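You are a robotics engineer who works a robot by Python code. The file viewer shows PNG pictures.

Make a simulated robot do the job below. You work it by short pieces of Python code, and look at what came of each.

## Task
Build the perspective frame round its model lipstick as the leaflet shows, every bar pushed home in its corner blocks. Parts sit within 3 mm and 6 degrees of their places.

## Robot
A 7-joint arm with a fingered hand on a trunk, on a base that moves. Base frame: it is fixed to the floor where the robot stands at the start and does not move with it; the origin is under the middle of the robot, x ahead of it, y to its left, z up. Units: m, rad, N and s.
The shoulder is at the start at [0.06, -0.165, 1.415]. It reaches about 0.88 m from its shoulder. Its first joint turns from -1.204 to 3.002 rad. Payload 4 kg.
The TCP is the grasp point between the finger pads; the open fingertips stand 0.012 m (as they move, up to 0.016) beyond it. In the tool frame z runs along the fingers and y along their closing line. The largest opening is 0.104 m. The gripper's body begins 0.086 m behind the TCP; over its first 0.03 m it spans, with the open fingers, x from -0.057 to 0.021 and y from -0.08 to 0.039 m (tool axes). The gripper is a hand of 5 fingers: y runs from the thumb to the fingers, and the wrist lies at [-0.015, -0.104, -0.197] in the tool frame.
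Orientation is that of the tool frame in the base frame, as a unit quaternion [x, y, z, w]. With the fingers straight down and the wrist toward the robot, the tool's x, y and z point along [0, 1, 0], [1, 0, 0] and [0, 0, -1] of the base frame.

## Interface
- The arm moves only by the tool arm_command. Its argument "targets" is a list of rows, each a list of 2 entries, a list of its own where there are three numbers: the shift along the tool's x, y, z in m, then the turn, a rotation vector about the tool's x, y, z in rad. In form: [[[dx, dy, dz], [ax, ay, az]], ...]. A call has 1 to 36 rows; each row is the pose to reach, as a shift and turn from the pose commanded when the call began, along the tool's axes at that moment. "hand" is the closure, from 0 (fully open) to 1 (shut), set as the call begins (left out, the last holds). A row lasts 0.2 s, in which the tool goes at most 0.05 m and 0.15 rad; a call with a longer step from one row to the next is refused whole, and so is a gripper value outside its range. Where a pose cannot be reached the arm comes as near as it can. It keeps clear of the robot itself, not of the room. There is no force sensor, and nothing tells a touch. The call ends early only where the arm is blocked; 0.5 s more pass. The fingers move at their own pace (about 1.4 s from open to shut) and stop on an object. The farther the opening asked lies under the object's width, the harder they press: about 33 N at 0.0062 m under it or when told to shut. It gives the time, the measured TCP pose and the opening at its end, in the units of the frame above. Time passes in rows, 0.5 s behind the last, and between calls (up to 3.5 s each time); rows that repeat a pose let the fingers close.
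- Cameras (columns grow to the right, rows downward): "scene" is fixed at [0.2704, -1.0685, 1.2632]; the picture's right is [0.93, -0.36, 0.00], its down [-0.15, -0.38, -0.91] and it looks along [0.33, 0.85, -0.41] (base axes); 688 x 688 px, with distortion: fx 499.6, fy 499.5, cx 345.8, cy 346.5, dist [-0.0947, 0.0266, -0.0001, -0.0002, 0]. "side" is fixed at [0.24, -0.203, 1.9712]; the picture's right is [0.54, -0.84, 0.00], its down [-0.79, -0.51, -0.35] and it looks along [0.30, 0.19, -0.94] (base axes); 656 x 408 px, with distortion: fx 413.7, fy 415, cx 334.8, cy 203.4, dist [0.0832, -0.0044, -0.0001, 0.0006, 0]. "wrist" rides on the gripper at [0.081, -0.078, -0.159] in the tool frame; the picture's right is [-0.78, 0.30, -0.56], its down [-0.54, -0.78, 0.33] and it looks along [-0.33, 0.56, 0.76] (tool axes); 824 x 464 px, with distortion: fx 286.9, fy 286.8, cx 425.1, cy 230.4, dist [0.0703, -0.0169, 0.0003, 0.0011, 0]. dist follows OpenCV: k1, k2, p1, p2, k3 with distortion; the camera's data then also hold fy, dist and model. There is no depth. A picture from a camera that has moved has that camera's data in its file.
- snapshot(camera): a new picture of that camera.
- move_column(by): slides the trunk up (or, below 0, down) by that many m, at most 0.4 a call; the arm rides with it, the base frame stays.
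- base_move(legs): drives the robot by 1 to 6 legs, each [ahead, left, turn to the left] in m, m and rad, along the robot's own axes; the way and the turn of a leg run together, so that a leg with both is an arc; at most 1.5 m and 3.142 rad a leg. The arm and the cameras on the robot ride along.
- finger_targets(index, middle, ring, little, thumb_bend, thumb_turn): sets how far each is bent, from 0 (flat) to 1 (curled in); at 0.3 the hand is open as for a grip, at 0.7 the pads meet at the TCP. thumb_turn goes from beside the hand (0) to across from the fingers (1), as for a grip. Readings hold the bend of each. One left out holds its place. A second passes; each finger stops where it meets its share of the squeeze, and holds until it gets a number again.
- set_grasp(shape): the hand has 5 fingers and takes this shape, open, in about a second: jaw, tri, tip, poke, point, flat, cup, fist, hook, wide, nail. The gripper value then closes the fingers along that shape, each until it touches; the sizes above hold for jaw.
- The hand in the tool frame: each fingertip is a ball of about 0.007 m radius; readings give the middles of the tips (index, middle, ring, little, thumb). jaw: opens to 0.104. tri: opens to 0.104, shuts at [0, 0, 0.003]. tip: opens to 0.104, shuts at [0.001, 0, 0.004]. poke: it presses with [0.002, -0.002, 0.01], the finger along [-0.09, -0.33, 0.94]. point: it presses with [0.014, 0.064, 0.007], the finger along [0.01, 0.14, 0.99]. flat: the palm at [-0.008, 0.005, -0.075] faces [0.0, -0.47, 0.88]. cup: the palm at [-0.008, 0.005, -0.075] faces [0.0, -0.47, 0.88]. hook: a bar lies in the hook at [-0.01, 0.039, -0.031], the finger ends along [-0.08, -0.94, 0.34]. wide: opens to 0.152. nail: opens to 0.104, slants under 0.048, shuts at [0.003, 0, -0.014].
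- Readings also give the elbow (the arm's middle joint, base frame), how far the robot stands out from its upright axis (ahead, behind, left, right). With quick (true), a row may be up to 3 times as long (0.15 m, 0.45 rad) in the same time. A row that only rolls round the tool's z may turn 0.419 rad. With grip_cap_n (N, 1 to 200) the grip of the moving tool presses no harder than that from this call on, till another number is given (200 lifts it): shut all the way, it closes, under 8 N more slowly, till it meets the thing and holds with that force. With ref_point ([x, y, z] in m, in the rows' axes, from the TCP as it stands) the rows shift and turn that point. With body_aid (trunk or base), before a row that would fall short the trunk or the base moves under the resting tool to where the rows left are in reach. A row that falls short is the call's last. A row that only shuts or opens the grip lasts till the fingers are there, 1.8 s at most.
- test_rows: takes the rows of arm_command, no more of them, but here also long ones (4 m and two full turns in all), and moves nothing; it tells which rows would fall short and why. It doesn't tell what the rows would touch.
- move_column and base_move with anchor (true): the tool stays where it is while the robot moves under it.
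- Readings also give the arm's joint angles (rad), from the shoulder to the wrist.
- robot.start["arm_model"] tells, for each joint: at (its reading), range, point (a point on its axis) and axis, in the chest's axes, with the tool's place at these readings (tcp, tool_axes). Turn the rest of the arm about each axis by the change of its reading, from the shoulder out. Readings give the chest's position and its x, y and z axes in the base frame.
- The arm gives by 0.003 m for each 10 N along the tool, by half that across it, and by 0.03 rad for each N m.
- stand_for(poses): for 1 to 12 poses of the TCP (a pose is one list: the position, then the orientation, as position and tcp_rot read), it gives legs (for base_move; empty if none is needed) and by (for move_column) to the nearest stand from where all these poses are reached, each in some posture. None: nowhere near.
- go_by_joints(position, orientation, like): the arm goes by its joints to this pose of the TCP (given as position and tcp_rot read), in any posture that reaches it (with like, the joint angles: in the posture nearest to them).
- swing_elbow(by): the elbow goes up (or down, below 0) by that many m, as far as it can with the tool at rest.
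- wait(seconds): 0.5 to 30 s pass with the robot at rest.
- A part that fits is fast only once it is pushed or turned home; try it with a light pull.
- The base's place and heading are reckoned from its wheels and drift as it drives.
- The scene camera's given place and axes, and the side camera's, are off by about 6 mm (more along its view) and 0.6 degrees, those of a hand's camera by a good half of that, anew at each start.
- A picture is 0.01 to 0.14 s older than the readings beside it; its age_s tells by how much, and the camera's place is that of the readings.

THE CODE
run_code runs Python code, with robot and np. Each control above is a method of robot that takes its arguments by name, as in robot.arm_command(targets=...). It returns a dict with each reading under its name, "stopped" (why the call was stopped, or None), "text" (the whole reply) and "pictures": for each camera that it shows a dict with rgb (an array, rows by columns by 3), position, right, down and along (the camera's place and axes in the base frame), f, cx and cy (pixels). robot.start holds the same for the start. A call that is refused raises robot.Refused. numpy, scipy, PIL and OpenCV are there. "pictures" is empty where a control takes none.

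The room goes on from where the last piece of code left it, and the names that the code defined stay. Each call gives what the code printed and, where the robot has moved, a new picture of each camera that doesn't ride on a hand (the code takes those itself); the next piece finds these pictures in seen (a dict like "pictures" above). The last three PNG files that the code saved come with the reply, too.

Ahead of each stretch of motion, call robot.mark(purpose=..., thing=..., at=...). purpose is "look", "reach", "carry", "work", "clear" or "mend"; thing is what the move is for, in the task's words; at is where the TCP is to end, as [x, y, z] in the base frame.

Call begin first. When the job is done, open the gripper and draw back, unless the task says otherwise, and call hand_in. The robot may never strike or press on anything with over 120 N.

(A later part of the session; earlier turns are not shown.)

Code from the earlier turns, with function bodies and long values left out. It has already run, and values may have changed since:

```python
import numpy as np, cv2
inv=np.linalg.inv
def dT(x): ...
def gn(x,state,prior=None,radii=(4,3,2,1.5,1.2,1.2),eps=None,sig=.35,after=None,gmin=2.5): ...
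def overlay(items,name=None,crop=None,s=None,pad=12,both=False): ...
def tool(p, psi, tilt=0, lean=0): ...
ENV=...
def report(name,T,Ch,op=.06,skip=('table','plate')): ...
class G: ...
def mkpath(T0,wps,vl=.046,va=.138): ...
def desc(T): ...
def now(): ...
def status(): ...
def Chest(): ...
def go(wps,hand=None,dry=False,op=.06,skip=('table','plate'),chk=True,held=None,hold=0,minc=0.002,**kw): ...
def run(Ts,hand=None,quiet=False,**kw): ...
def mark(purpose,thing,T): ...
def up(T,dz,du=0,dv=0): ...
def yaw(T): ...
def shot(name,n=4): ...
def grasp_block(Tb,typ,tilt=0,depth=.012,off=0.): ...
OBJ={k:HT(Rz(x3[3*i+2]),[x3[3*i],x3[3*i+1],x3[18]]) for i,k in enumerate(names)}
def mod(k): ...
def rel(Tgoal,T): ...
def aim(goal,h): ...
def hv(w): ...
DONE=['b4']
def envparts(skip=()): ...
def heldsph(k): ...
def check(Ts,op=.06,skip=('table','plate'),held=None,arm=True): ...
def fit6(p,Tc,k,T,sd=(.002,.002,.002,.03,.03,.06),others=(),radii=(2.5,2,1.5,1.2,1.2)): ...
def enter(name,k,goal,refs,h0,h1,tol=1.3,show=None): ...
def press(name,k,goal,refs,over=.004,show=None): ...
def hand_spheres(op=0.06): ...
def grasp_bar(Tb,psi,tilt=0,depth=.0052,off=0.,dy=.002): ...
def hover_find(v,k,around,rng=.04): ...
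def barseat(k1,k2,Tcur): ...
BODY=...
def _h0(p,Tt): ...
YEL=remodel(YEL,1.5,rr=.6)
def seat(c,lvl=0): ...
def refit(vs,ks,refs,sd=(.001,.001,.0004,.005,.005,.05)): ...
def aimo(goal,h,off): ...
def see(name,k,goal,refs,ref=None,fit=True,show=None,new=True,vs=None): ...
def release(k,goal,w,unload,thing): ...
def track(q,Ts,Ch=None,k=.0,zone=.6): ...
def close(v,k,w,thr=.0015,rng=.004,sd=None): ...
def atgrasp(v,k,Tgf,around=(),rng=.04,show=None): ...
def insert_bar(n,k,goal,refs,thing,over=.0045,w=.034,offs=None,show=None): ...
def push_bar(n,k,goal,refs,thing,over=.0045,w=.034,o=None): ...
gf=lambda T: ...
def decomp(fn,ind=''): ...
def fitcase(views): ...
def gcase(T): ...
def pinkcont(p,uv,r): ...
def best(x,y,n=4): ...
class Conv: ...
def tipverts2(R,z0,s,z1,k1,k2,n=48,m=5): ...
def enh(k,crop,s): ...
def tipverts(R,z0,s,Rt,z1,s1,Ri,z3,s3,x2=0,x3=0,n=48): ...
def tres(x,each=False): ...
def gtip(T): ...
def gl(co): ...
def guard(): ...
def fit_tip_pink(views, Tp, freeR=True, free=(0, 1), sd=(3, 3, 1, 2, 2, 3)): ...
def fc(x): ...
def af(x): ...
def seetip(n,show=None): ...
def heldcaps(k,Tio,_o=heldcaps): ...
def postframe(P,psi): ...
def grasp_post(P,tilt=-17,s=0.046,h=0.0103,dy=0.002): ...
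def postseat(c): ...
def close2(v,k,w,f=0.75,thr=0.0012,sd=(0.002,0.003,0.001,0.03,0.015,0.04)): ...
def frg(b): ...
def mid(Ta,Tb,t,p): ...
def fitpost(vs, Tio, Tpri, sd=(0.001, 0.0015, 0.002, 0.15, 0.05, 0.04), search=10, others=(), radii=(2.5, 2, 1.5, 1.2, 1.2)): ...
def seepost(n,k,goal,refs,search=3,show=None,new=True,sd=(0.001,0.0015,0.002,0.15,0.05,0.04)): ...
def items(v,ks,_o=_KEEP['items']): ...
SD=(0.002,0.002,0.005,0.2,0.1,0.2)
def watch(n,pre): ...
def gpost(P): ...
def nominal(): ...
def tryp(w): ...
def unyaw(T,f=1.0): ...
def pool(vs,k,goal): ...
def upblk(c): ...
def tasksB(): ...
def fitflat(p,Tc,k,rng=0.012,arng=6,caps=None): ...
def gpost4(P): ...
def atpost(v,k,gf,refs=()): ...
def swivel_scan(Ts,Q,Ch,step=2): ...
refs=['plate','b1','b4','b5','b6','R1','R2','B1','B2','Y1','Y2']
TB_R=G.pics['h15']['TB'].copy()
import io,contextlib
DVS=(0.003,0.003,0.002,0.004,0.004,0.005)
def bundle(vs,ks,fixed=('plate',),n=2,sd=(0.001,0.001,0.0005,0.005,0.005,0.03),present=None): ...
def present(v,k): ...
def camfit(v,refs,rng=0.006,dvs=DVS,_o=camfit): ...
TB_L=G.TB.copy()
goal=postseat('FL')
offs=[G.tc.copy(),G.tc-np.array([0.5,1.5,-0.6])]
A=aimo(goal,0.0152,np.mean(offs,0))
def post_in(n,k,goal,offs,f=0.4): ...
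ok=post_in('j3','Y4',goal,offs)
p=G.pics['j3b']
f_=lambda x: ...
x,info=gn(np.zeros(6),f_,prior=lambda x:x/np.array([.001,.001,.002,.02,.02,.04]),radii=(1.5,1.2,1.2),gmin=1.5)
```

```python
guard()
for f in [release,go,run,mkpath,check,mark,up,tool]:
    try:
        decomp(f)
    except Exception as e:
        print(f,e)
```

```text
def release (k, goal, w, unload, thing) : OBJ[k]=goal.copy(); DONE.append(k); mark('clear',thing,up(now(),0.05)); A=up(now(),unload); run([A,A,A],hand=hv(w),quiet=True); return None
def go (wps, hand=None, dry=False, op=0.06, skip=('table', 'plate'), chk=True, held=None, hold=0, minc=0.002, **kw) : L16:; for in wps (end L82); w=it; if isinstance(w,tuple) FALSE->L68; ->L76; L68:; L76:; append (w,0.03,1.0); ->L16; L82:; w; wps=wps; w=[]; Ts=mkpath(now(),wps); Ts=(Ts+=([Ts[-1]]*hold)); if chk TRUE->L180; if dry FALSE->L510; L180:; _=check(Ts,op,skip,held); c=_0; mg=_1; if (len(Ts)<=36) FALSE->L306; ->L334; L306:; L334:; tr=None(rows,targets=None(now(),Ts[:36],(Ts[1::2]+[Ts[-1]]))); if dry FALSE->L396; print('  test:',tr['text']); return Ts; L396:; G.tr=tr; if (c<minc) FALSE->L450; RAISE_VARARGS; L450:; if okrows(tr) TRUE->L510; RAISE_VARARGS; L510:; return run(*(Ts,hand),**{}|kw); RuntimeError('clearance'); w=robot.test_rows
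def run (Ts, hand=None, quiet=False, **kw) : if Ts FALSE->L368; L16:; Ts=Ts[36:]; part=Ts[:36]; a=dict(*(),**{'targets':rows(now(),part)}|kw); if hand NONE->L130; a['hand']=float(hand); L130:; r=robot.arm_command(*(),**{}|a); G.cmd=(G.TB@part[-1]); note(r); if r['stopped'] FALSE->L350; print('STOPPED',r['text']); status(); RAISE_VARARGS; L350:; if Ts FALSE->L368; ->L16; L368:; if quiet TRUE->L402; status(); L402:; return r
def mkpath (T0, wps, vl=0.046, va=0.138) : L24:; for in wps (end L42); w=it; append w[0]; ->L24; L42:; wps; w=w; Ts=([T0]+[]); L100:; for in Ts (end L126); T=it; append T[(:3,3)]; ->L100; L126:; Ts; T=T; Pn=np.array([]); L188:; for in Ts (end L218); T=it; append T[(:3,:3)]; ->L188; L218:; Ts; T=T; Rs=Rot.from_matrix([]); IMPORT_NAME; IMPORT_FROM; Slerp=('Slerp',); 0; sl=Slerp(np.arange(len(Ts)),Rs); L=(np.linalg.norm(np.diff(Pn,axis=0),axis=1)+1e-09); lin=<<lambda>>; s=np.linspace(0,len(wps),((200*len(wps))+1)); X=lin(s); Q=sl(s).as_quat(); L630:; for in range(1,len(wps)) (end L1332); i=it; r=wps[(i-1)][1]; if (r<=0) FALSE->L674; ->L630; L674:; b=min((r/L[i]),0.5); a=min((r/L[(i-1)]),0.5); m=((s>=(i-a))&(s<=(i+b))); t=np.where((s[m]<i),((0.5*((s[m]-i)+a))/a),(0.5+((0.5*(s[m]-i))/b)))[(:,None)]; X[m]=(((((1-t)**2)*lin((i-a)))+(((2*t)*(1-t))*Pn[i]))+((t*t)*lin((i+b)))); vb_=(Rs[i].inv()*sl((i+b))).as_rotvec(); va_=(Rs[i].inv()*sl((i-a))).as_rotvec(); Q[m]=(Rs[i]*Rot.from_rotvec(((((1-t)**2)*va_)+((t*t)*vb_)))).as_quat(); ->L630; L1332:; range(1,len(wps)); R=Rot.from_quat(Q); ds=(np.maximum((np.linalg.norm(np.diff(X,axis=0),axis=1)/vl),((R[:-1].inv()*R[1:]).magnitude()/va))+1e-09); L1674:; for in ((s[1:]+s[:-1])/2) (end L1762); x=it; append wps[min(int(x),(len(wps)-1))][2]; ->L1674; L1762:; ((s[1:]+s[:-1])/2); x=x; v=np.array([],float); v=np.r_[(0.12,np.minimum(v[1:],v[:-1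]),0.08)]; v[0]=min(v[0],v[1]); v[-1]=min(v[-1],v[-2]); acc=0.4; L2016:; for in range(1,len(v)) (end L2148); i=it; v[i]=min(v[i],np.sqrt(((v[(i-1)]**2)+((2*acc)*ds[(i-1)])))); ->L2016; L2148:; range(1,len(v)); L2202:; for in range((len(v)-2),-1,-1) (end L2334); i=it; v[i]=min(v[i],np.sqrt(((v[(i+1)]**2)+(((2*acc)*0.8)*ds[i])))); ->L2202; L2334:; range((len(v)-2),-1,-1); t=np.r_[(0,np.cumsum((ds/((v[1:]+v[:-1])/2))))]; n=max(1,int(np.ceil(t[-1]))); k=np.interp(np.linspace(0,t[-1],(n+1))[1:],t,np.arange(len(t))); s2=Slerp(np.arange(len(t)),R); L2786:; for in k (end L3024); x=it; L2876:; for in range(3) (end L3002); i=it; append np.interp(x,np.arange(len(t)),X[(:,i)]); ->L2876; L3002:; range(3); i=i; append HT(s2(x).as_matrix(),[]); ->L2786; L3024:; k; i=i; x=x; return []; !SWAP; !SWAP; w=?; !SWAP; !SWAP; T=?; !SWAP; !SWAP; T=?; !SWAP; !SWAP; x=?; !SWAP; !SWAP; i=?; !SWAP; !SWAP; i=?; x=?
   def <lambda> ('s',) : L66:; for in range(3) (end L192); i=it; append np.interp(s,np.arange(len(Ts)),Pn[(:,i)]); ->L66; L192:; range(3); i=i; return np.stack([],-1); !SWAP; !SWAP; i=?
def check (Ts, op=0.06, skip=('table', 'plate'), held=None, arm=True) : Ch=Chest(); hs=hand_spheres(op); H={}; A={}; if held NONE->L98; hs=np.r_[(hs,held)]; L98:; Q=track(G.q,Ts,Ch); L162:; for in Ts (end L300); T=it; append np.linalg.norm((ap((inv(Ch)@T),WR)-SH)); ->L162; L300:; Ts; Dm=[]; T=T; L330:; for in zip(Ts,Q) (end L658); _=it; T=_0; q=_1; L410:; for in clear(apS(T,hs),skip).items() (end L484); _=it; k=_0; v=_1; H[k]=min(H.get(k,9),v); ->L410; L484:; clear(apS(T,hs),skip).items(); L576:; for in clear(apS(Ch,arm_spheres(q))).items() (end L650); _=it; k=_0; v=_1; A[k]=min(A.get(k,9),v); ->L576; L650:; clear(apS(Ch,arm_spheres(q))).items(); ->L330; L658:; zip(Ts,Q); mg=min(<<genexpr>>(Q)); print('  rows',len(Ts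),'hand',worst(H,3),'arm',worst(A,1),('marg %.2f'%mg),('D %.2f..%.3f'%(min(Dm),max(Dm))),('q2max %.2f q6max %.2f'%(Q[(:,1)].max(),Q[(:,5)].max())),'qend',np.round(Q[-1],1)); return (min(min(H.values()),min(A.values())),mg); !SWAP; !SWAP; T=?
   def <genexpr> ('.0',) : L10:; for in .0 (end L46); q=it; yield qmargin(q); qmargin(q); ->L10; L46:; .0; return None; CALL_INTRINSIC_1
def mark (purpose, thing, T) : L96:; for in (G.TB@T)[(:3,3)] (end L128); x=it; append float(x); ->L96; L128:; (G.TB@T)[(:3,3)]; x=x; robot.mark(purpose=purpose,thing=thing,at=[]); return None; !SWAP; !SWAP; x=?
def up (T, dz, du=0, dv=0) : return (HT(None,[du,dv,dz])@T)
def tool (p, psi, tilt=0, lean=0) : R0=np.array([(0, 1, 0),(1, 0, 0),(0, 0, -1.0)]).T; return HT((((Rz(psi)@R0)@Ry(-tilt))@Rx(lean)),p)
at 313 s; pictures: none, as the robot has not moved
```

```python
for f in [gpost,postframe,postseat,upblk,hover_find,atgrasp,close2,seepost,pool,post_in,aimo]:
    try:
        decomp(f)
    except Exception as e:
        print(f,e)
```

```text
def gpost (P) : return grasp_post(P,tilt=-10,s=0.042,h=0.0094)
def postframe (P, psi) : z=P[(:3,2)].copy(); z[2]=0; z=(z/=np.linalg.norm(z)); a=np.radians(psi); if ((z@[np.sin(a),-np.cos(a),0])<0) FALSE->L276; z=-z; L276:; y=np.array([-z[1],z[0],0.0]); return HT(np.c_[(np.cross(y,z),y,z)],P[(:3,3)])
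def postseat (c) : B=OBJ[LOW[c]]; a=(((yaw(B)+45)%90)-45); return HT(Rz(a),(B[(:3,3)]+(0, 0, 0.0646)))
def upblk (c) : B=OBJ[LOW[c]]; return HT(Rz(yaw(seat(c,0))),(B[(:3,3)]+(0, 0, 0.1552)))
def hover_find (v, k, around, rng=0.04) : p=shot(v); T0_=OBJ[k].copy(); st=camfit(v,(around+[k])); Tc=st[0]['Tc']; G.Tt=toolof(st); G.off0=(rel(now(),G.Tt)[0]/1000); L270:; for in st (end L304); s=it; if (s['k']==k) TRUE->L296; ->L270; L296:; append s; ->L270; L304:; st; s=s; it=[]; T=(coarse(it,OBJ[k][(:3,3)],rng,9,0.002,3.0)@OBJ[k]); print('  ',G.cotxt.strip()); f=<<lambda>>; _=gn(np.zeros(3),f,prior=<<lambda>>,radii=(2, 1.5, 1.2, 1.2)); x=_0; info=_1; OBJ[k]=f(x)[0]['T']; append 'inl'; append info['inl']; append info['N']; append 'tool-cmd'; append np.round((G.off0*1000),1); CALL_INTRINSIC_1; print(*['  ',k,'moved']+rel(T0_,OBJ[k]),**); return f(x); !SWAP; !SWAP; s=?
   def <lambda> ('x',) : return [dict(it[0],T=((((HT(None,[x[0],x[1],0])@HT(None,T[(:3,3)]))@HT(Rz(x[2])))@HT(None,-T[(:3,3)]))@T))]
   def <lambda> ('x',) : return (x/(0.003, 0.003, 3))
def atgrasp (v, k, Tgf, around=(), rng=0.04, show=None) : p=shot(v); T0_=OBJ[k].copy(); _=view(p); Tt=_0; Tc=_1; D=HT(None,((G.off0*(1, 1, 0))+((now()[(:3,3)]-Tt[(:3,3)])*(1, 1, 0)))); Tc=(D@Tc); Tt=(D@Tt); if around FALSE->L394; Tc=camfit(v,list(around),rng=0.008)[0]['Tc']; Tt=(Tc@inv((MOUNT@dT(G.xh)))); L394:; it=[dict(p=p,Tc=Tc,m=mod(k),T=OBJ[k],caps=hcaps(p,Tt),mask=BODY)]; T=(coarse(it,OBJ[k][(:3,3)],rng,9,0.002,3.0)@OBJ[k]); f=<<lambda>>; _=gn(np.zeros(4),f,prior=<<lambda>>,radii=(2, 1.5, 1.2, 1.2)); x=_0; info=_1; T=f(x)[0]['T']; dz=HT(None,[0,0,-x[3]]); OBJ[k]=(dz@T); G.Tt=(dz@Tt); G.Tg=Tgf(OBJ[k]); d=lT((inv(G.Tt)@G.Tg)); append ('%d/%d'%(info['inl'],info['N'])); append 'tool-cmd'; append rel(now(),G.Tt)[0]; append 'to go (tool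)'; append np.round((d[:3]*1000),1); append np.round(np.degrees(d[3:]),1); CALL_INTRINSIC_1; print(*['  moved']+rel(T0_,OBJ[k]),**); if show FALSE->L1268; overlay(f(x),show,s=3,pad=25,both=True); L1268:; if (np.linalg.norm(d[:3])<0.005) FALSE->L1382; (np.linalg.norm(d[:3])<0.005); L1382:; return (info['inl']>(0.6*info['N'])); PUSH_EXC_INFO; CHECK_EXC_MATCH; if Exception FALSE->L1446; e=?; print('  no refs'); POP_EXCEPT; e=None; DELETE_FAST; ->L394; e=None; DELETE_FAST; L1446:; !COPY; POP_EXCEPT
   def <lambda> ('x',) : return [dict(it[0],T=((((HT(None,[x[0],x[1],x[3]])@HT(None,T[(:3,3)]))@HT(Rz(x[2])))@HT(None,-T[(:3,3)]))@T))]
   def <lambda> ('x',) : return (x/(0.003, 0.003, 3, 0.0007))
def close2 (v, k, w, f=0.75, thr=0.0012, sd=(0.002, 0.003, 0.001, 0.03, 0.015, 0.04)) : d=lT((inv(G.Tt)@G.Tg)); Tt=G.Tt; if (np.linalg.norm(d[:3])>thr) TRUE->L288; if (np.linalg.norm(d[3:])>0.02) FALSE->L406; L288:; d[:3]=(d[:3]*=f); run([(now()@dT(d))],quiet=True); Tt=(Tt@dT(d)); L406:; run([now()],hand=hv(w),quiet=True); shot(v); G.Tpri=(inv(Tt)@OBJ[k]); G.sd=sd; _=inhand(v,mod(k),G.Tpri,G.Tpri,sd=G.sd,rng=0.004); G.Tio=_0; it=_1; status(); return it
def seepost (n, k, goal, refs, search=3, show=None, new=True, sd=(0.001, 0.0015, 0.002, 0.15, 0.05, 0.04)) : if new FALSE->L38; ->L74; L38:; L74:; p=G.pics[n]; p['held']=heldcaps(k,G.Tio); st=camfit(n,refs); G.Tt=toolof(st); G.st=st; ci=dict(G.info); L290:; for in DONE (end L406); j=it; if (j!=k) TRUE->L310; ->L290; L310:; append (mod(j),(inv(G.Tt)@OBJ[j])); ->L290; L406:; DONE; ot=[]; j=j; _=fitpost(n,G.Tio,G.Tpri,sd,search,ot); G.Tio=_0; it=_1; R=HT(None,(0, 0, -0.0763)); G.off=rel((goal@R),((G.Tt@G.Tio)@R)); G.tc=rel((inv(p['TB'])@p['cmd']),G.Tt)[0]; append '| tool-cmd'; append G.tc; append '| in hand'; append np.round((G.px[:3]*1000),1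); append np.round(np.degrees(G.px[3:]),1); append 'sd'; append np.round(np.degrees(G.ih['sd'][3:]),2); append ('%d/%d'%(G.ih['inl'],G.ih['N'])); append ('cam %d/%d'%(ci['inl'],ci['N'])); CALL_INTRINSIC_1; print(*[' ',n,'foot-goal']+G.off,**); if show FALSE->L1718; L1346:; for in st (end L1378); s=it; append dict(s); ->L1346; L1378:; st; s=s; L1566:; for in DONE (end L1630); j=it; if (j!=k) TRUE->L1586; ->L1566; L1586:; append (mod(j),OBJ[j]); ->L1566; L1630:; DONE; j=j; overlay(([]+[dict(p=p,Tc=st[0]['Tc'],m=YEL,T=(G.Tt@G.Tio),caps=_h0(p,G.Tt),mask=BODY,others=[])]),show,crop=G.crop,s=G.cs,both=True); L1718:; return st; !SWAP; shot(n); !SWAP; j=?; !SWAP; !SWAP; s=?; !SWAP; !SWAP; j=?
def pool (vs, k, goal) : _=fitpost(vs,G.Tio,G.Tpri,sd=SD,search=0); G.Tio=_0; _=_1; R=HT(None,(0, 0, -0.0763)); G.off=rel((goal@R),((G.Tt@G.Tio)@R)); CALL_INTRINSIC_1; print(*['  pooled',np.round((G.px[:3]*1000),1),np.round(np.degrees(G.px[3:]),1),'foot']+G.off,**); return None
def post_in (n, k, goal, offs, f=0.4) : e=G.off[0].copy(); m_=(np.mean(offs,0)-G.tc); A=up(now(),-min(0.002,((e[2]-14.2)/1000)),(-(e[0]+(f*m_[0]))/1000),(-(e[1]+(f*m_[1]))/1000)); h=max(((e[2]/1000)-0.002),0.0142); dd=(h-0.0093); L370:; for in (0.1, 0.3, 0.55, 0.8, 1) (end L410); x_=it; append up(A,(-dd*x_)); ->L370; L410:; (0.1, 0.3, 0.55, 0.8, 1); x_=x_; run(([A]+[]),quiet=True); tz=G.tc[2]; seepost((n+'a'),k,goal,refs,sd=SD,show='a.png'); if (G.off[0][2]>10.9) TRUE->L654; if (np.hypot(*G.off[0][:2],**)>2.6) FALSE->L698; L654:; print('NOT entered'); status(); return False; L698:; A=now(); d_=((G.off[0][2]/1000)+0.0037); L846:; for in np.linspace(0,1,7)[1:] (end L886); x_=it; append up(A,(-d_*x_)); ->L846; L886:; np.linspace(0,1,7)[1:]; x_=x_; run([],quiet=True); status(); seepost((n+'b'),k,goal,refs,sd=SD,show='a.png');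 return (G.off[0][2]<1.2); !SWAP; !SWAP; x_=?; !SWAP; !SWAP; x_=?
def aimo (goal, h, off) : A=aim(goal,h); Tw=(up(goal,h)@inv(G.Tio)); A[(:3,3)]=(Tw[(:3,3)]-(np.array(off)/1000)); return A
at 313 s; pictures: none, as the robot has not moved
```

```python
for f in [grasp_block,grasp_bar,see,aim,enter,press,seat,barseat,insert_bar,push_bar,close,heldsph,hv,envparts]:
    try:
        decomp(f)
    except Exception as e:
        print(f,e)
```

```text
def grasp_block (Tb, typ, tilt=0, depth=0.012, off=0.0) : gp={180:(0.009,off),270:(off,0.009),0:(0.009,off),90:(off,0.009)}[typ]; T=tool(ap(Tb,[gp[0],gp[1],-depth]),(yaw(Tb)+typ),tilt); return (T@HT(None,(0, 0, -0.004)))
def grasp_bar (Tb, psi, tilt=0, depth=0.0052, off=0.0, dy=0.002) : a=yaw(Tb); ps=min(<<genexpr>>((1, -1)),key=<<lambda>>); return (tool(ap(Tb,[off,0,-depth]),ps,tilt)@HT(None,[0,dy,-0.0037]))
   def <genexpr> ('.0',) : L12:; for in .0 (end L74); s=it; L24:; for in (-1, 0, 1) (end L66); n=it; yield ((a+(90*s))+(360*n)); ((a+(90*s))+(360*n)); ->L24; L66:; (-1, 0, 1); ->L12; L74:; .0; return None; CALL_INTRINSIC_1
   def <lambda> ('x',) : return abs((x-psi))
def see (name, k, goal, refs, ref=None, fit=True, show=None, new=True, vs=None) : if new FALSE->L38; ->L74; L38:; L74:; p=G.pics[name]; p['held']=heldcaps(k,G.Tio); st=camfit(name,refs); G.Tt=toolof(st); G.st=st; L240:; for in DONE (end L356); j=it; if (j!=k) TRUE->L260; ->L240; L260:; append (mod(j),(inv(G.Tt)@OBJ[j])); ->L240; L356:; DONE; ot=[]; j=j; if fit FALSE->L580; if vs TRUE->L412; vs; L412:; if new FALSE->L544; ->L546; L544:; L546:; _=None(([name]+[]),mod(k),G.Tio,G.Tpri,G.sd,sd=0.003,rng=0,quiet=True,others=ot); G.Tio=_0; it=_1; L580:; if ref NOT_NONE->L630; ->L632; L630:; L632:; R=None(None,G.ref,ref); G.off=rel((goal@R),((G.Tt@G.Tio)@R)); x=lT((G.Tio@inv(G.Tpri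))); G.tc=rel((inv(p['TB'])@p['cmd']),G.Tt)[0]; append '| tool-cmd'; append G.tc; append '| inhand'; append np.round((x[:3]*1000),1); append np.round(np.degrees(x[3:]),1); append ('%d/%d'%(G.ih['inl'],G.ih['N'])); CALL_INTRINSIC_1; print(*[' ',name,'part-goal']+G.off,**); if (k[0] in 'RB') FALSE->L1332; ends(goal,k); L1332:; if show FALSE->L1756; L1360:; for in st (end L1392); s=it; append dict(s); ->L1360; L1392:; st; s=s; L1590:; for in DONE (end L1654); j=it; if (j!=k) TRUE->L1610; ->L1590; L1610:; append (mod(j),OBJ[j]); ->L1590; L1654:; DONE; j=j; a=([]+[dict(p=p,Tc=st[0]['Tc'],m=mod(k),T=(G.Tt@G.Tio),caps=_h0(p,G.Tt),mask=BODY,others=[])]); overlay(a,show,crop=G.crop,s=G.cs,both=True); L1756:; return st; inhand; j=shot(name); !SWAP; !SWAP; s=?; !SWAP; !SWAP; j=?
def aim (goal, h) : Tw=(up(goal,h)@inv(G.Tio)); N=now(); return HT(((Tw[(:3,:3)]@G.Tt[(:3,:3)].T)@N[(:3,:3)]),((Tw[(:3,3)]-G.Tt[(:3,3)])+N[(:3,3)]))
def enter (name, k, goal, refs, h0, h1, tol=1.3, show=None) : A=aim(goal,h0); n=int(np.ceil(((h0-h1)/0.0018))); L214:; for in np.r_[(0.08,np.linspace(0,1,(n+1))[1:])] (end L260); x=it; append up(A,(-(h0-h1)*x)); ->L214; L260:; np.r_[(0.08,np.linspace(0,1,(n+1))[1:])]; x=x; run(([A]+[]),quiet=True); see(name,k,goal,refs,show=show); if (abs((G.off[0][2]-(h1*1000)))<tol) FALSE->L478; (abs((G.off[0][2]-(h1*1000)))<tol); L478:; ok=(np.hypot(*G.off[0][:2],**)<1.3); if ok TRUE->L536; print('  NOT entered as expected'); status(); L536:; return ok; !SWAP; !SWAP; x=?
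def press (name, k, goal, refs, over=0.004, show=None) : A=now(); d=((G.off[0][2]/1000)+over); n=int(np.ceil((d/0.0022))); L222:; for in np.linspace(0,1,(n+1))[1:] (end L262); x=it; append up(A,(-d*x)); ->L222; L262:; np.linspace(0,1,(n+1))[1:]; x=x; run([],quiet=True); G.sd=(0.003, 0.005, 0.002, 0.04, 0.04, 0.06); see(name,k,goal,refs,show=show); return None; !SWAP; !SWAP; x=?
def seat (c, lvl=0) : _=CORN[c]; sx=_0; sy=_1; a=_2; return (OBJ['plate']@HT(Rz(a),[(sx*0.05995),(sy*0.0799),(0.0259+(lvl*0.1555))]))
def barseat (k1, k2, Tcur) : B=OBJ[k2]; A=OBJ[k1]; d=(B[(:3,3)]-A[(:3,3)]); d=(d/=np.linalg.norm(d)); slot=<slot>; b=slot(B,-d); a=slot(A,d); x=(b-a); L=np.linalg.norm(x); x=(x/=L); if ((x@Tcur[(:3,0)])<0) FALSE->L292; x=-x; L292:; y=np.cross((0, 0, 1),x); y=(y/=np.linalg.norm(y)); G.span=L; return HT(np.c_[(x,y,np.cross(x,y))],((a+b)/2))
   def slot ('T', 'd') : a=max((T[(:3,0)],T[(:3,1)]),key=<<lambda>>); return (T[(:3,3)]+(a*0.021))
      def <lambda> ('x',) : return (x@d)
def insert_bar (n, k, goal, refs, thing, over=0.0045, w=0.034, offs=None, show=None) : mark('work',thing,(goal@inv(G.Tio))); if offs NOT_NONE->L146; ->L148; L146:; L148:; offs=offs; L172:; for in range(3) (end L568); i=it; go([(aimo(goal,0.019,np.mean(offs,0)),0,0.15)],chk=False,hold=1,quiet=True); see((n+('a%d'%i)),k,goal,refs); offs.append(G.tc.copy()); if (abs(G.off[1][2])<1.3) TRUE->L474; ->L172; L474:; if (np.hypot(*G.off[0][:2],**)<2.0) TRUE->L564; ->L172; L564:; range(3); ->L596; L568:; [G.tc.copy()]; print('  not aligned'); return False; L596:; o=np.mean((offs+[offs[-1]]),0); A=aimo(goal,0.0186,o); L706:; for in (0.0005, 0.0015, 0.003, 0.0045, 0.006, 0.007) (end L740); d=it; append up(A,-d); ->L706; L740:; (0.0005, 0.0015, 0.003, 0.0045, 0.006, 0.007); d=d; run(([A]+[]),quiet=True); see((n+'b'),k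,goal,refs,show=show); E=endsv(goal,k); if (E[(:,2)].max()>13.6) TRUE->L998; if (abs(E[(:,:2)]).max()>1.6) TRUE->L998; if ((G.tc[2]-o[2])>1.8) FALSE->L1042; L998:; print('  NOT entered'); status(); return False; L1042:; return push_bar(n,k,goal,refs,thing,over,w,o); !SWAP; !SWAP; d=?
def push_bar (n, k, goal, refs, thing, over=0.0045, w=0.034, o=None) : A=now(); d=((G.off[0][2]/1000)+over); m=int(np.ceil((d/0.0026))); sd=G.sd; G.sd=(0.003, 0.005, 0.003, 0.08, 0.02, 0.2); L276:; for in np.linspace(0,1,(m+1))[1:] (end L316); x=it; append up(A,(-d*x)); ->L276; L316:; np.linspace(0,1,(m+1))[1:]; x=x; run([],quiet=True); see((n+'c'),k,goal,refs); E=endsv(goal,k); if (E[(:,2)].max()>1.0) FALSE->L484; print('  NOT home'); status(); return False; L484:; release(k,up(goal,-0.0003),w,(over-0.0008),thing); return True; !SWAP; !SWAP; x=?
def close (v, k, w, thr=0.0015, rng=0.004, sd=None) : d=lT((inv(G.Tt)@G.Tg)); if (np.linalg.norm(d[:3])>thr) TRUE->L264; (np.linalg.norm(d[:3])>thr); L264:; corr=(np.linalg.norm(d[3:])>0.02); if corr FALSE->L356; go([(shift_to(G.Tg),0,0.2)],chk=False,quiet=True); L356:; run(([now()]*1),hand=hv(w),quiet=True); p=shot(v); if corr FALSE->L498; ->L528; L498:; L528:; G.Tpri=(None(G.Tg,G.Tt)@OBJ[k]); if sd TRUE->L596; sd; L596:; G.sd=(0.003, 0.005, 0.001, 0.04, 0.015, 0.06); _=inhand(v,mod(k),G.Tpri,G.Tpri,sd=G.sd,rng=rng); G.Tio=_0; it=_1; print('  w',G.r['gripper_width']); return it
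def heldsph (k) : S=[]; if (k[0]=='b') FALSE->L130; L28:; for in (-0.007, -0.019) (end L124); z=it; S=(S+=(seg([0,0,z],[0.02,0,z],0.012,3)+seg([0,0,z],[0,0.02,z],0.012,3))); ->L28; L124:; (-0.007, -0.019); ->L408; L130:; if (k[0] in 'RB') FALSE->L260; e=((mod(k).par()['e']/1000)-0.006); S=seg([-e,0,-0.008],[e,0,-0.008],0.0085,12); ->L408; L260:; if (k[0]=='Y') FALSE->L316; S=seg((0, 0, -0.068),(0, 0, 0.068),0.009,16); ->L408; L316:; if (k[0]=='c') FALSE->L372; S=seg((0, 0, -0.065),(0, 0, -0.015),0.023,5); ->L408; L372:; S=seg((0, 0, -0.045),(0, 0, -0.015),0.017,4); L408:; return apS(G.Tio,np.array(S))
def hv (w) : return float(np.clip((1-(w/0.104)),0,1))
def envparts (skip=()) : L32:; for in list(ENV) (end L104); k=it; if k.startswith('o_') TRUE->L86; ->L32; L86:; DELETE_SUBSCR; ->L32; L104:; k; L148:; for in OBJ.items() (end L576); _=it; k=_0; T=_1; if (k in skip) TRUE->L180; if (k=='plate') FALSE->L184; L180:; ->L148; L184:; m=mod(k); if (k[0]=='b') FALSE->L342; ENV[('o_'+k)]=box((-0.012, -0.012, -0.026),(0.03, 0.012, 0),T); ENV[(('o_'+k)+'y')]=box((-0.012, -0.012, -0.026),(0.012, 0.03, 0),T); ->L148; L342:; if len(m.boxes) TRUE->L398; ->L148; L398:; ENV[('o_'+k)]=box(m.boxes[(:,0)].min(0),m.boxes[(:,1)].max(0),T); ->L148; L576:; OBJ.items(); return None
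at 313 s; pictures: none, as the robot has not moved
```

```python
print(refs, goal[:3,3])
release('Y4',goal,0.034,0.003,'yellow post')
status()
p=shot('y4rel')
from PIL import Image
Image.fromarray(p['rgb']).save('a.png')
decomp(fit6); decomp(refit); decomp(status); decomp(report)
```

```text
['plate', 'b1', 'b4', 'b5', 'b6', 'R1', 'R2', 'B1', 'B2', 'Y1', 'Y2'] [ 0.4121 -0.0592  0.8672]
t313.9 [ 0.4073 -0.0589  0.9111] psi 93.6 tilt 80.6 lean 3.8 | err mm [0.6 1.3 0.1] deg [-0.37 -0.04  0.19] | w 0.0305 q [ 0.93  0.39 -0.94  0.95 -0.52 -0.7  -0.01] elb [ 0.15 -0.48  1.  ] zc 1.189 
def fit6 (p, Tc, k, T, sd=(0.002, 0.002, 0.002, 0.03, 0.03, 0.06), others=(), radii=(2.5, 2, 1.5, 1.2, 1.2)) : cp=hcaps(p,(Tc@inv((MOUNT@dT(G.xh))))); f=<<lambda>>; _=gn(np.zeros(6),f,prior=<<lambda>>,radii=radii,gmin=1.5); x=_0; info=_1; append 'sd'; append np.round((info['sd'][:3]*1000),2); append info['n']; append info['inl']; CALL_INTRINSIC_1; print(*['  fit6',k]+rel(T,(T@dT(x))),**); return ((T@dT(x)),f(x))
   def <lambda> ('x',) : return [dict(p=p,Tc=Tc,m=mod(k),T=(T@dT(x)),caps=cp,mask=BODY,others=others)]
   def <lambda> ('x',) : return (x/np.array(sd))
def refit (vs, ks, refs, sd=(0.001, 0.001, 0.0004, 0.005, 0.005, 0.05)) : its=[]; L16:; for in vs (end L84); v=it; L54:; for in camfit(v,refs) (end L66); s=it; append s; ->L54; L66:; camfit(v,refs); s=s; its=(its+=[]); ->L16; L84:; vs; L92:; for in ks (end L558); k=it; L112:; for in its (end L146); s=it; if (s['k']==k) TRUE->L138; ->L112; L138:; append s; ->L112; L146:; its; s=s; it=[]; T=OBJ[k].copy(); f=<<lambda>>; _=gn(np.zeros(6),f,prior=<<lambda>>,radii=(2, 1.5, 1.2, 1.2),gmin=1.5); x=_0; info=_1; OBJ[k]=(T@dT(x)); append 'sd'; append np.round((info['sd'][:3]*1000),2); append round(np.degrees(info['sd'][5]),2); append info['inl'];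 append info['N']; CALL_INTRINSIC_1; print(*['  ',k]+rel(T,OBJ[k]),**); ->L92; L558:; ks; return None; !SWAP; !SWAP; s=?; !SWAP; !SWAP; s=?; PUSH_EXC_INFO; CHECK_EXC_MATCH; if ValueError FALSE->L638; print('  ',k,'not seen'); POP_EXCEPT; ->L92; L638:; !COPY; POP_EXCEPT
   def <lambda> ('x',) : L18:; for in it (end L72); s=it; append dict(s,T=(T@dT(x))); ->L18; L72:; it; s=s; return []; !SWAP; !SWAP; s=?
   def <lambda> ('x',) : return (x/np.array(sd))
def status () : e=err(); r=G.r; if r['stopped'] TRUE->L526; r['stopped']; L526:; print(('t%.1f'%r['t']),desc((inv(G.TB)@G.meas)),'| err mm',np.round(e[0],1),'deg',np.round(e[1],2),('| w %.4f'%r['gripper_width']),'q',np.round(G.q,2),'elb',np.round(ap(inv(G.TB),r['elbow']),2),('zc %.3f'%r['chest position'][2]),''); return None
def report (name, T, Ch, op=0.06, skip=('table', 'plate')) : Tch=(inv(Ch)@T); sol=ik_all(Tch); D=np.linalg.norm((ap(Tch,WR)-SH)); h=worst(clear(apS(T,hand_spheres(op)),skip)); L252:; for in sol (end L520); _=it; s=_0; q=_1; if (qmargin(q)>0.12) TRUE->L296; ->L252; L296:; if (abs(s)<2.2) TRUE->L330; ->L252; L330:; append (int(round(np.degrees(s))),q,min(clear(apS(Ch,arm_spheres(q))).values())); ->L252; L520:; sol; good=[]; s=s; q=q; L544:; for in good (end L578); x=it; if (x[2]>0.01) TRUE->L570; ->L544; L570:; append x; ->L544; L578:; good; g=[]; x=x; txt=''; L594:; for in (1, -1) (end L896); sg=it; L614:; for in g (end L694); x=it; if (np.sign(x[1][5])==sg) TRUE->L686; ->L614; L686:; append x; ->L614; L694:; g; gg=[]; x=x; if gg TRUE->L720; ->L594; L720:; b=max(gg,key=<<lambda>>); txt=(txt+=(' | q6%+d sw %d..%d best %d %s c%.2f'%(sg,min(<<genexpr>>(gg)),max(<<genexpr>>(gg)),b[0],np.round(b[1],1),b[2]))); ->L594; L896:; (1, -1); print(name,('D%.3f'%D),h,txt); return None; !SWAP; !SWAP; q=?; s=?; !SWAP; !SWAP;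 x=?; !SWAP; !SWAP; x=?
   def <lambda> ('x',) : return (qmargin(x[1])-(abs(x[0])/300))
   def <genexpr> ('.0',) : L10:; for in .0 (end L32); x=it; yield x[0]; x[0]; ->L10; L32:; .0; return None; CALL_INTRINSIC_1
   def <genexpr> ('.0',) : L10:; for in .0 (end L32); x=it; yield x[0]; x[0]; ->L10; L32:; .0; return None; CALL_INTRINSIC_1
at 314 s; pictures: scene, side, a.png
```

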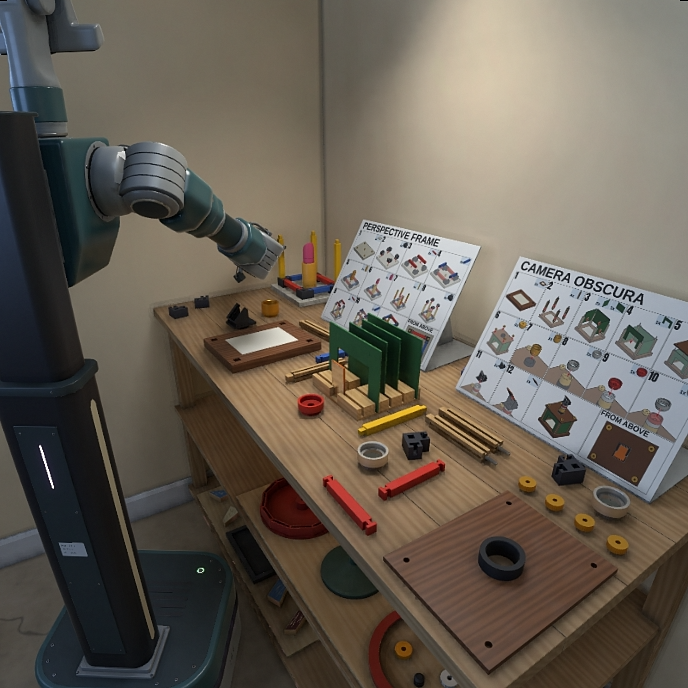

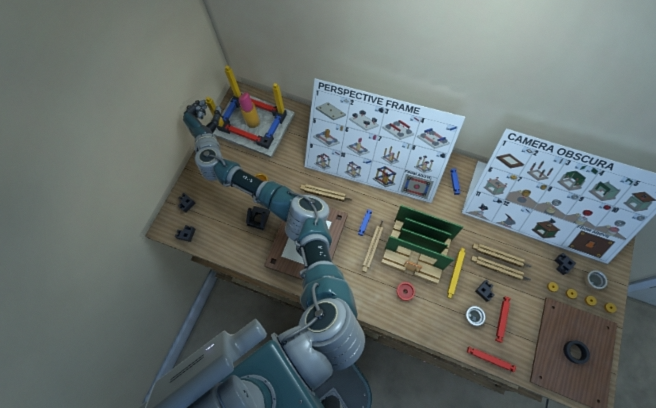

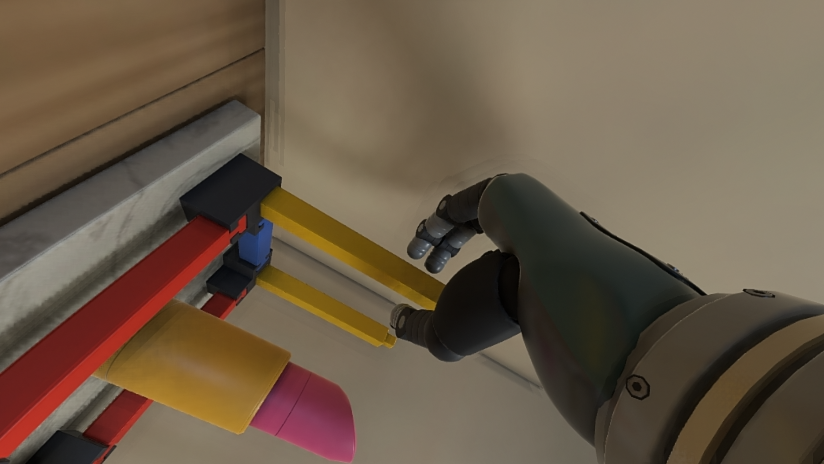

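```python
p=G.pics['y4rel']
st=camfit('y4rel',refs); Tc=st[0]['Tc']
T,its=fit6(p,Tc,'Y4',OBJ['Y4'],others=[(mod(j),OBJ[j]) for j in DONE if j!='Y4'])
envparts(skip=('tip','case'))
print(DONE)
print(np.round(G.TB[:3,3],4),np.round(TB_L[:3,3],4),np.round(TB_R[:3,3],4),yaw(TB_L),yaw(TB_R))
OBJ['Y3']=postframe(OBJ['Y3'],-90)
Tg=gpost(OBJ['Y3']); print(desc(Tg))
Ch=Chest()
for op in (0.03,0.026,0.022): report('Y3',Tg,Ch,op,skip=('table','plate','o_Y3'))
decomp(grasp_post); decomp(hand_spheres)
for k,b in ENV.items():
    if k in('rack','lens','wpost1','wpost2','wpost3','green'): print(k,b)
print(list(ENV))
```

```text
fit6 Y4 [ 1.35  0.83 -0.22] [ 0.12 -0.54  0.62] sd [0.52 0.27 0.3 ] 248 246
['b4', 'b5', 'b6', 'b1', 'R1', 'R2', 'B2', 'B1', 'case', 'tip', 'Y1', 'Y2', 'Y4']
[0.2176 0.4876 0.    ] [0.2176 0.4876 0.    ] [0.2281 0.4957 0.    ] 13.314206580686118 12.722378049634209
[ 0.1835 -0.9119  0.7729] psi -89.5 tilt -10.0 lean 0.0
Y3 D0.350 [('rack', -0.001), ('lens', 0.008)]  | q6+1 sw -120..110 best 50 [ 0.4 -0.   1.9  2.1  2.6  1.3 -2.6] c0.05 | q6-1 sw -50..120 best -20 [-0.6 -0.   1.2  2.1 -0.1 -1.6  1.5] c0.06
Y3 D0.350 [('rack', 0.001), ('lens', 0.009)]  | q6+1 sw -120..110 best 50 [ 0.4 -0.   1.9  2.1  2.6  1.3 -2.6] c0.05 | q6-1 sw -50..120 best -20 [-0.6 -0.   1.2  2.1 -0.1 -1.6  1.5] c0.06
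Y3 D0.350 [('rack', 0.003), ('lens', 0.009)]  | q6+1 sw -120..110 best 50 [ 0.4 -0.   1.9  2.1  2.6  1.3 -2.6] c0.05 | q6-1 sw -50..120 best -20 [-0.6 -0.   1.2  2.1 -0.1 -1.6  1.5] c0.06
def grasp_post (P, tilt=-17, s=0.046, h=0.0103, dy=0.002) : pt=(P[(:3,3)]+(s*P[(:3,2)])); pt[2]=(G.zt+h); return (tool(pt,np.degrees(np.arctan2(P[(1, 1)],P[(0, 1)])),tilt)@HT(None,[0,dy,-0.0037]))
def hand_spheres (op=0.06) : S=((seg(WR,(WR+(np.array((0, 0.602, 0.799))*0.065)),0.04,3)+seg((0.084, -0.083, -0.168),(0.09, -0.094, -0.185),0.021,2))+seg((0.03, -0.09, -0.16),(0.08, -0.085, -0.17),0.008,4)); L180:; for in (0.008, -0.016, -0.042) (end L246); x=it; S=(S+=seg([((x*0.6)-0.005),-0.045,-0.115],[x,0.025,-0.075],0.017,5)); ->L180; L246:; (0.008, -0.016, -0.042); yf=((op/2)+0.007); yd=((yf+0.0045)+(0.1*(0.104-op))); yp=(0.033+(0.26*op)); if (G.shape!='tip') FALSE->L352; ->L354; L352:; L354:; L356:; for in (0.002,) (end L486); x=it; S=(S+=((seg([x,0.03,-0.068],[x,yp,-0.03],0.009,4)+seg([x,yp,-0.03],[x,yd,-0.008],0.008,3))+seg([x,yd,-0.008],[x,yf,0.004],0.0072,3))); ->L356; L486:; (0.002,); if (G.shape!='tip') FALSE->L534; ->L536; L534:; L536:; L538:; for in (-0.012, -0.026, -0.04) (end L634); x=it; S=(S+=(seg([x,0.03,-0.068],[x,0.018,-0.028],0.009,4)+seg([x,0.018,-0.028],[x,-0.004,-0.038],0.008,3))); ->L538; L634:; (-0.012, -0.026, -0.04); ym=-(0.026+(0.33*op)); S=(S+=((seg((-0.003, -0.042, -0.085),[0,ym,-0.05],0.015,3)+seg([0,ym,-0.05],[0,(-yf-0.009),-0.0176],0.0098,4))+seg([0,(-yf-0.009),-0.0176],[0,(-yf-0.002),0.0033],0.008,3))); return np.array(S)
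green (array([[ 1.    ,  0.    ,  0.    ,  0.2685],
       [ 0.    ,  1.    ,  0.    , -0.781 ],
       [ 0.    ,  0.    ,  1.    ,  0.826 ],
       [ 0.    ,  0.    ,  0.    ,  1.    ]]), array([0.0535, 0.091 , 0.066 ]))
rack (array([[ 1.    ,  0.    ,  0.    ,  0.2475],
       [ 0.    ,  1.    ,  0.    , -0.781 ],
       [ 0.    ,  0.    ,  1.    ,  0.775 ],
       [ 0.    ,  0.    ,  0.    ,  1.    ]]), array([0.0875, 0.091 , 0.015 ]))
lens (array([[ 1.    ,  0.    ,  0.    ,  0.13  ],
       [ 0.    ,  1.    ,  0.    , -0.9825],
       [ 0.    ,  0.    ,  1.    ,  0.771 ],
       [ 0.    ,  0.    ,  0.    ,  1.    ]]), array([0.03  , 0.0275, 0.011 ]))
wpost1 (array([[ 1.    ,  0.    ,  0.    ,  0.321 ],
       [ 0.    ,  1.    ,  0.    , -1.0145],
       [ 0.    ,  0.    ,  1.    ,  0.7693],
       [ 0.    ,  0.    ,  0.    ,  1.    ]]), array([0.01  , 0.0815, 0.0095]))
wpost2 (array([[ 1.    ,  0.    ,  0.    ,  0.2825],
       [ 0.    ,  1.    ,  0.    , -1.0205],
       [ 0.    ,  0.    ,  1.    ,  0.7693],
       [ 0.    ,  0.    ,  0.    ,  1.    ]]), array([0.0105, 0.0825, 0.0095]))
wpost3 (array([[ 1.    ,  0.    ,  0.    ,  0.213 ],
       [ 0.    ,  1.    ,  0.    , -0.6575],
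       [ 0.    ,  0.    ,  1.    ,  0.7693],
       [ 0.    ,  0.    ,  0.    ,  1.    ]]), array([0.085 , 0.0105, 0.0095]))
['wallL', 'wallB', 'table', 'leaf1', 'leaf2', 'green', 'rack', 'mirror', 'holder', 'cup', 'wood', 'plate', 'redring', 'lens', 'leaf1base', 'case', 'tip', 'tip2', 'wpost1', 'wpost2', 'wpost3', 'wpost4', 'lens2', 'nuts', 'o_b1', 'o_b1y', 'o_b2', 'o_b2y', 'o_b3', 'o_b3y', 'o_b4', 'o_b4y', 'o_b5', 'o_b5y', 'o_b6', 'o_b6y', 'o_B1', 'o_R1', 'o_Y1', 'o_B2', 'o_R2', 'o_R3', 'o_R4', 'o_B3', 'o_B4', 'o_Y2', 'o_Y3', 'o_Y4', 'o_b7', 'o_b7y', 'o_b8', 'o_b8y']
at 314 s; pictures: none, as the robot has not moved
```

```python
G.TB=TB_R
N=now(); print(desc(N))
Hh=up(Tg,0.055)
W=[(up(N,0.014,-0.05,-0.004),0.03,0.6),(tool([.30,-.22,.95],72,58),0.08,1),(tool([.25,-.48,.92],20,20),0.1,1),(tool([.19,-.74,.93],-50,-3),0.08,1),(up(Tg,0.09,-0.005,0.012),0.03,1),(Hh,0,0.5)]
Ts=go(W,dry=True,op=0.032,skip=('table','plate','o_Y4'))
Q=track(G.q,Ts,Ch)
for T,q in list(zip(Ts,Q))[::3]: print(desc(T),np.round(q,2))
swivel_scan(Ts,Q,Ch)
```

```text
[ 0.3953 -0.0615  0.911 ] psi 94.0 tilt 80.6 lean 3.4
  rows 31 hand [('green', 0.008), ('wallL', 0.029), ('rack', 0.03)] arm [('wood', 0.037)] marg -0.12 D 0.21..0.597 q2max 0.57 q6max -0.75 qend [ 0.2 -0.   1.7  2.3 -0.5 -1.6  0.7]
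  test: would fall short: row 18, 19, 20, 21, 22, 23, 24, 25, 26, 27, 28 (row 18: joint 4, 6 at its end (1 is at the shoulder); short by 0.006 m and 0.017 rad; another posture of the arm reaches the last pose; with body_aid the robot looks for a place from which the rows are in reach)
fingertips at the last pose, as now bent (base frame): [[0.622, -0.374, 0.825], [0.605, -0.376, 0.823], [0.572, -0.354, 0.883], [0.56, -0.355, 0.886], [0.604, -0.329, 0.825]]
[ 0.3812 -0.0626  0.9149] psi 94.0 tilt 80.6 lean 3.4 [ 0.9   0.41 -0.94  1.06 -0.5  -0.78 -0.04]
[ 0.3268 -0.1287  0.9352] psi 85.2 tilt 71.5 lean 1.0 [ 0.78  0.49 -0.86  1.48 -0.35 -1.18 -0.1 ]
[ 0.2975 -0.2386  0.9448] psi 67.8 tilt 55.5 lean -2.0 [ 0.63  0.56 -0.66  1.83 -0.25 -1.59  0.01]
[ 0.2774 -0.3375  0.9364] psi 48.6 tilt 40.9 lean -4.4 [ 0.41  0.54 -0.39  2.07 -0.27 -1.84  0.15]
[ 0.2586 -0.4341  0.9263] psi 28.5 tilt 26.9 lean -3.4 [ 0.19  0.27  0.05  2.27 -0.45 -1.93  0.05]
[ 0.2388 -0.5275  0.9228] psi 6.8 tilt 16.4 lean -2.9 [ 0.12  0.04  0.38  2.45 -0.58 -1.95  0.02]
[ 0.2193 -0.6131  0.9251] psi -15.8 tilt 8.2 lean -3.6 [ 0.09 -0.06  0.66  2.58 -0.63 -1.95  0.11]
[ 0.2004 -0.6976  0.9266] psi -38.6 tilt 0.6 lean -2.2 [ 0.14 -0.1   1.03  2.65 -0.59 -1.95  0.18]
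[ 0.187  -0.7874  0.909 ] psi -61.7 tilt -5.0 lean -0.7 [ 0.15 -0.07  1.39  2.6  -0.51 -1.89  0.35]
[ 0.1801 -0.8783  0.8718] psi -84.2 tilt -9.1 lean -0.3 [ 0.17 -0.03  1.66  2.41 -0.51 -1.73  0.58]
[ 0.1835 -0.9119  0.8279] psi -89.5 tilt -10.0 lean 0.0 [ 0.17 -0.04  1.74  2.26 -0.48 -1.58  0.68]
   [ 0.38 -0.06  0.91] pred [ 0.15 -0.49  1.  ] worst 0.077 holder [ 0.06 -0.46  0.94]
   [ 0.34 -0.09  0.93] pred [ 0.16 -0.52  0.98] worst 0.077 wood [ 0.03 -0.48  0.91]
   [ 0.32 -0.17  0.94] pred [ 0.16 -0.55  0.97] worst 0.061 wood [ 0.02 -0.51  0.9 ]
   [ 0.3  -0.24  0.94] pred [ 0.16 -0.58  0.96] worst 0.051 wood [ 0.02 -0.53  0.89]
   [ 0.28 -0.31  0.94] pred [ 0.15 -0.61  0.94] worst 0.043 wood [ 0.02 -0.56  0.88]
   [ 0.27 -0.37  0.93] pred [ 0.11 -0.63  0.91] worst 0.035 wood [ 0.03 -0.59  0.87]
   [ 0.26 -0.43  0.93] pred [ 0.04 -0.63  0.87] worst 0.034 wood [ 0.03 -0.62  0.87]
   [ 0.25 -0.5   0.92] pred [-0.02 -0.61  0.86] worst 0.039 wood [-0.04 -0.58  0.86]
   [ 0.23 -0.56  0.92] pred [-0.05 -0.61  0.85] worst 0.046 table [-0.05 -0.61  0.85]
   [ 0.18 -0.85  0.88] pred [-0.05 -0.6   0.85] worst 0.041 wood [-0.05 -0.6   0.85]
   [ 0.18 -0.9   0.86] pred [-0.04 -0.61  0.85] worst 0.036 wood [-0.04 -0.61  0.85]
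   [ 0.18 -0.91  0.83] pred [-0.05 -0.61  0.85] worst 0.039 wood [-0.05 -0.61  0.85]
at 314 s; pictures: scene, side
```

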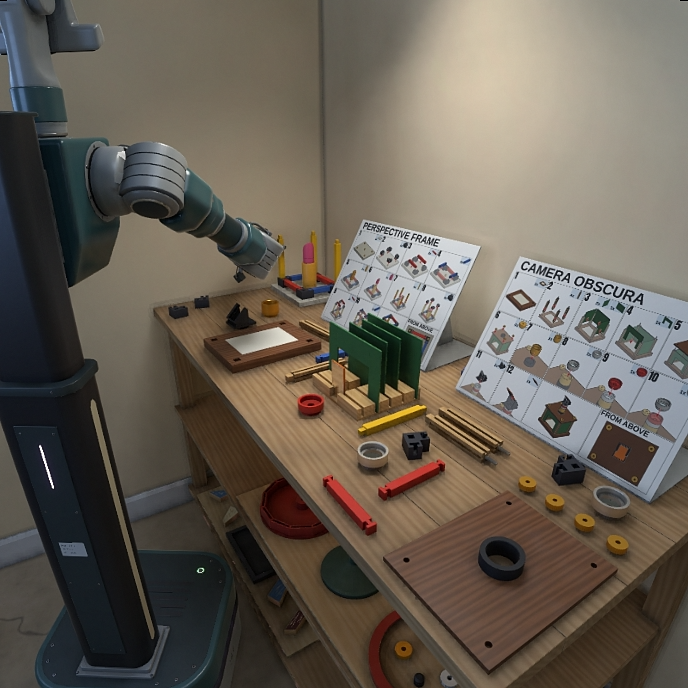

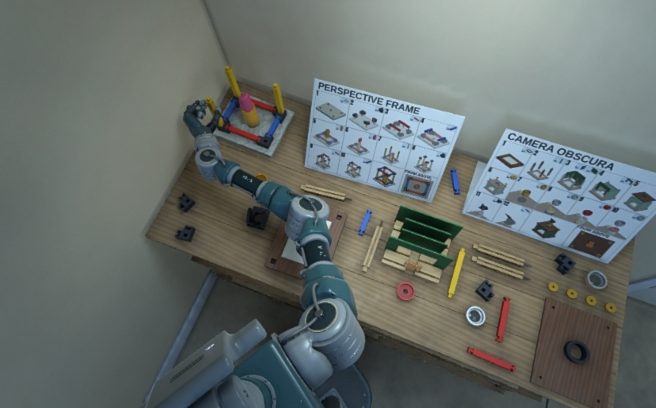

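```python
W=[(up(N,0.014,-0.05,-0.004),0.03,0.6),(tool([.33,-.22,.95],78,62),0.08,1),(tool([.345,-.47,.925],48,24),0.1,1),(tool([.34,-.70,.945],5,-3),0.1,1),(tool([.24,-.90,.935],-55,-10),0.06,1),(up(Tg,0.095,0.0,-0.003),0.03,1),(Hh,0,0.5)]
Ts=go(W,dry=True,op=0.032,skip=('table','plate','o_Y4'))
Q=track(G.q,Ts,Ch)
for T,q in list(zip(Ts,Q))[::3]: print(desc(T),np.round(q,2))
swivel_scan(Ts,Q,Ch)
```

```text
rows 33 hand [('green', 0.009), ('wallL', 0.029), ('rack', 0.03)] arm [('green', 0.035)] marg 0.11 D 0.29..0.597 q2max 1.04 q6max -0.75 qend [-0.6  0.   1.3  2.3 -0.  -1.8  1.5]
  test: would fall short: row 30 (row 30: the arm would meet the robot's body; short by 0.014 m and 4.608 rad; another posture of the arm reaches the last pose; with body_aid the robot looks for a place from which the rows are in reach)
fingertips at the last pose, as now bent (base frame): [[0.622, -0.374, 0.825], [0.605, -0.376, 0.823], [0.572, -0.354, 0.883], [0.56, -0.355, 0.886], [0.604, -0.329, 0.825]]
[ 0.3816 -0.0626  0.9148] psi 94.0 tilt 80.6 lean 3.4 [ 0.9   0.41 -0.94  1.06 -0.5  -0.77 -0.04]
[ 0.3383 -0.1365  0.9365] psi 86.8 tilt 72.1 lean 1.2 [ 0.77  0.53 -0.86  1.51 -0.33 -1.13 -0.11]
[ 0.3334 -0.2681  0.9444] psi 72.3 tilt 54.7 lean -1.7 [ 0.58  0.73 -0.62  1.89 -0.09 -1.46  0.01]
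[ 0.3401 -0.3895  0.9332] psi 57.5 tilt 36.2 lean -2.3 [ 0.27  0.95 -0.25  2.1   0.23 -1.55  0.26]
[ 0.3434 -0.5078  0.9301] psi 40.3 tilt 20.0 lean -2.2 [-0.28  0.96  0.42  2.21  0.48 -1.53  0.41]
[ 0.3416 -0.6158  0.9376] psi 20.6 tilt 6.8 lean -2.4 [-0.48  0.71  0.9   2.25  0.6  -1.6   0.41]
[ 0.3251 -0.7135  0.942 ] psi -1.0 tilt -2.1 lean -1.4 [-0.55  0.52  1.2   2.27  0.63 -1.67  0.5 ]
[ 0.2918 -0.7964  0.9402] psi -23.9 tilt -6.4 lean -0.9 [-0.6   0.37  1.39  2.32  0.55 -1.72  0.68]
[ 0.2533 -0.8703  0.9344] psi -47.0 tilt -9.0 lean -0.5 [-0.64  0.24  1.51  2.33  0.44 -1.77  0.87]
[ 0.2151 -0.9064  0.9053] psi -70.2 tilt -10.0 lean -0.0 [-0.64  0.14  1.47  2.34  0.23 -1.83  1.16]
[ 0.1852 -0.9138  0.86  ] psi -88.5 tilt -10.0 lean -0.0 [-0.61  0.05  1.35  2.31  0.01 -1.88  1.42]
   [ 0.38 -0.06  0.91] pred [ 0.15 -0.49  1.  ] worst 0.077 holder [ 0.06 -0.46  0.94]
   [ 0.34 -0.09  0.93] pred [ 0.16 -0.52  0.99] worst 0.076 wood [ 0.04 -0.49  0.91]
   [ 0.33 -0.18  0.94] pred [ 0.18 -0.57  0.98] worst 0.06 wood [ 0.07 -0.54  0.9 ]
   [ 0.33 -0.27  0.94] pred [ 0.19 -0.63  0.98] worst 0.05 green [ 0.15 -0.62  0.94]
   [ 0.34 -0.35  0.94] pred [ 0.19 -0.7   0.99] worst 0.029 green [ 0.18 -0.69  0.98]
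   [ 0.34 -0.43  0.93] pred [ 0.18 -0.77  1.01] worst 0.04 green [ 0.12 -0.72  0.93]
   [ 0.34 -0.51  0.93] pred [ 0.14 -0.83  1.  ] worst 0.059 green [ 0.09 -0.74  0.91]
   [ 0.34 -0.58  0.93] pred [ 0.08 -0.85  0.97] worst 0.067 green [ 0.06 -0.75  0.89]
   [ 0.34 -0.65  0.94] pred [ 0.04 -0.86  0.95] worst 0.065 table [ 0.04 -0.74  0.88]
   [ 0.33 -0.71  0.94] pred [-0.   -0.87  0.94] worst 0.066 table [ 0.02 -0.76  0.88]
   [ 0.3  -0.77  0.94] pred [-0.04 -0.87  0.93] worst 0.058 table [ 0.01 -0.73  0.87]
   [ 0.28 -0.82  0.94] pred [-0.07 -0.87  0.93] worst 0.055 table [-0.01 -0.74  0.87]
   [ 0.25 -0.87  0.93] pred [-0.1  -0.86  0.93] worst 0.053 table [-0.02 -0.74  0.87]
   [ 0.23 -0.9   0.92] pred [-0.12 -0.86  0.92] worst 0.05 table [-0.04 -0.73  0.86]
   [ 0.2  -0.91  0.89] pred [-0.14 -0.85  0.92] worst 0.053 table [-0.07 -0.71  0.85]
   [ 0.19 -0.91  0.86] pred [-0.15 -0.83  0.91] worst 0.064 table [-0.09 -0.7   0.85]
   [ 0.18 -0.91  0.83] pred [-0.17 -0.82  0.9 ] worst 0.079 table [-0.11 -0.69  0.85]
at 314 s; pictures: scene, side
```

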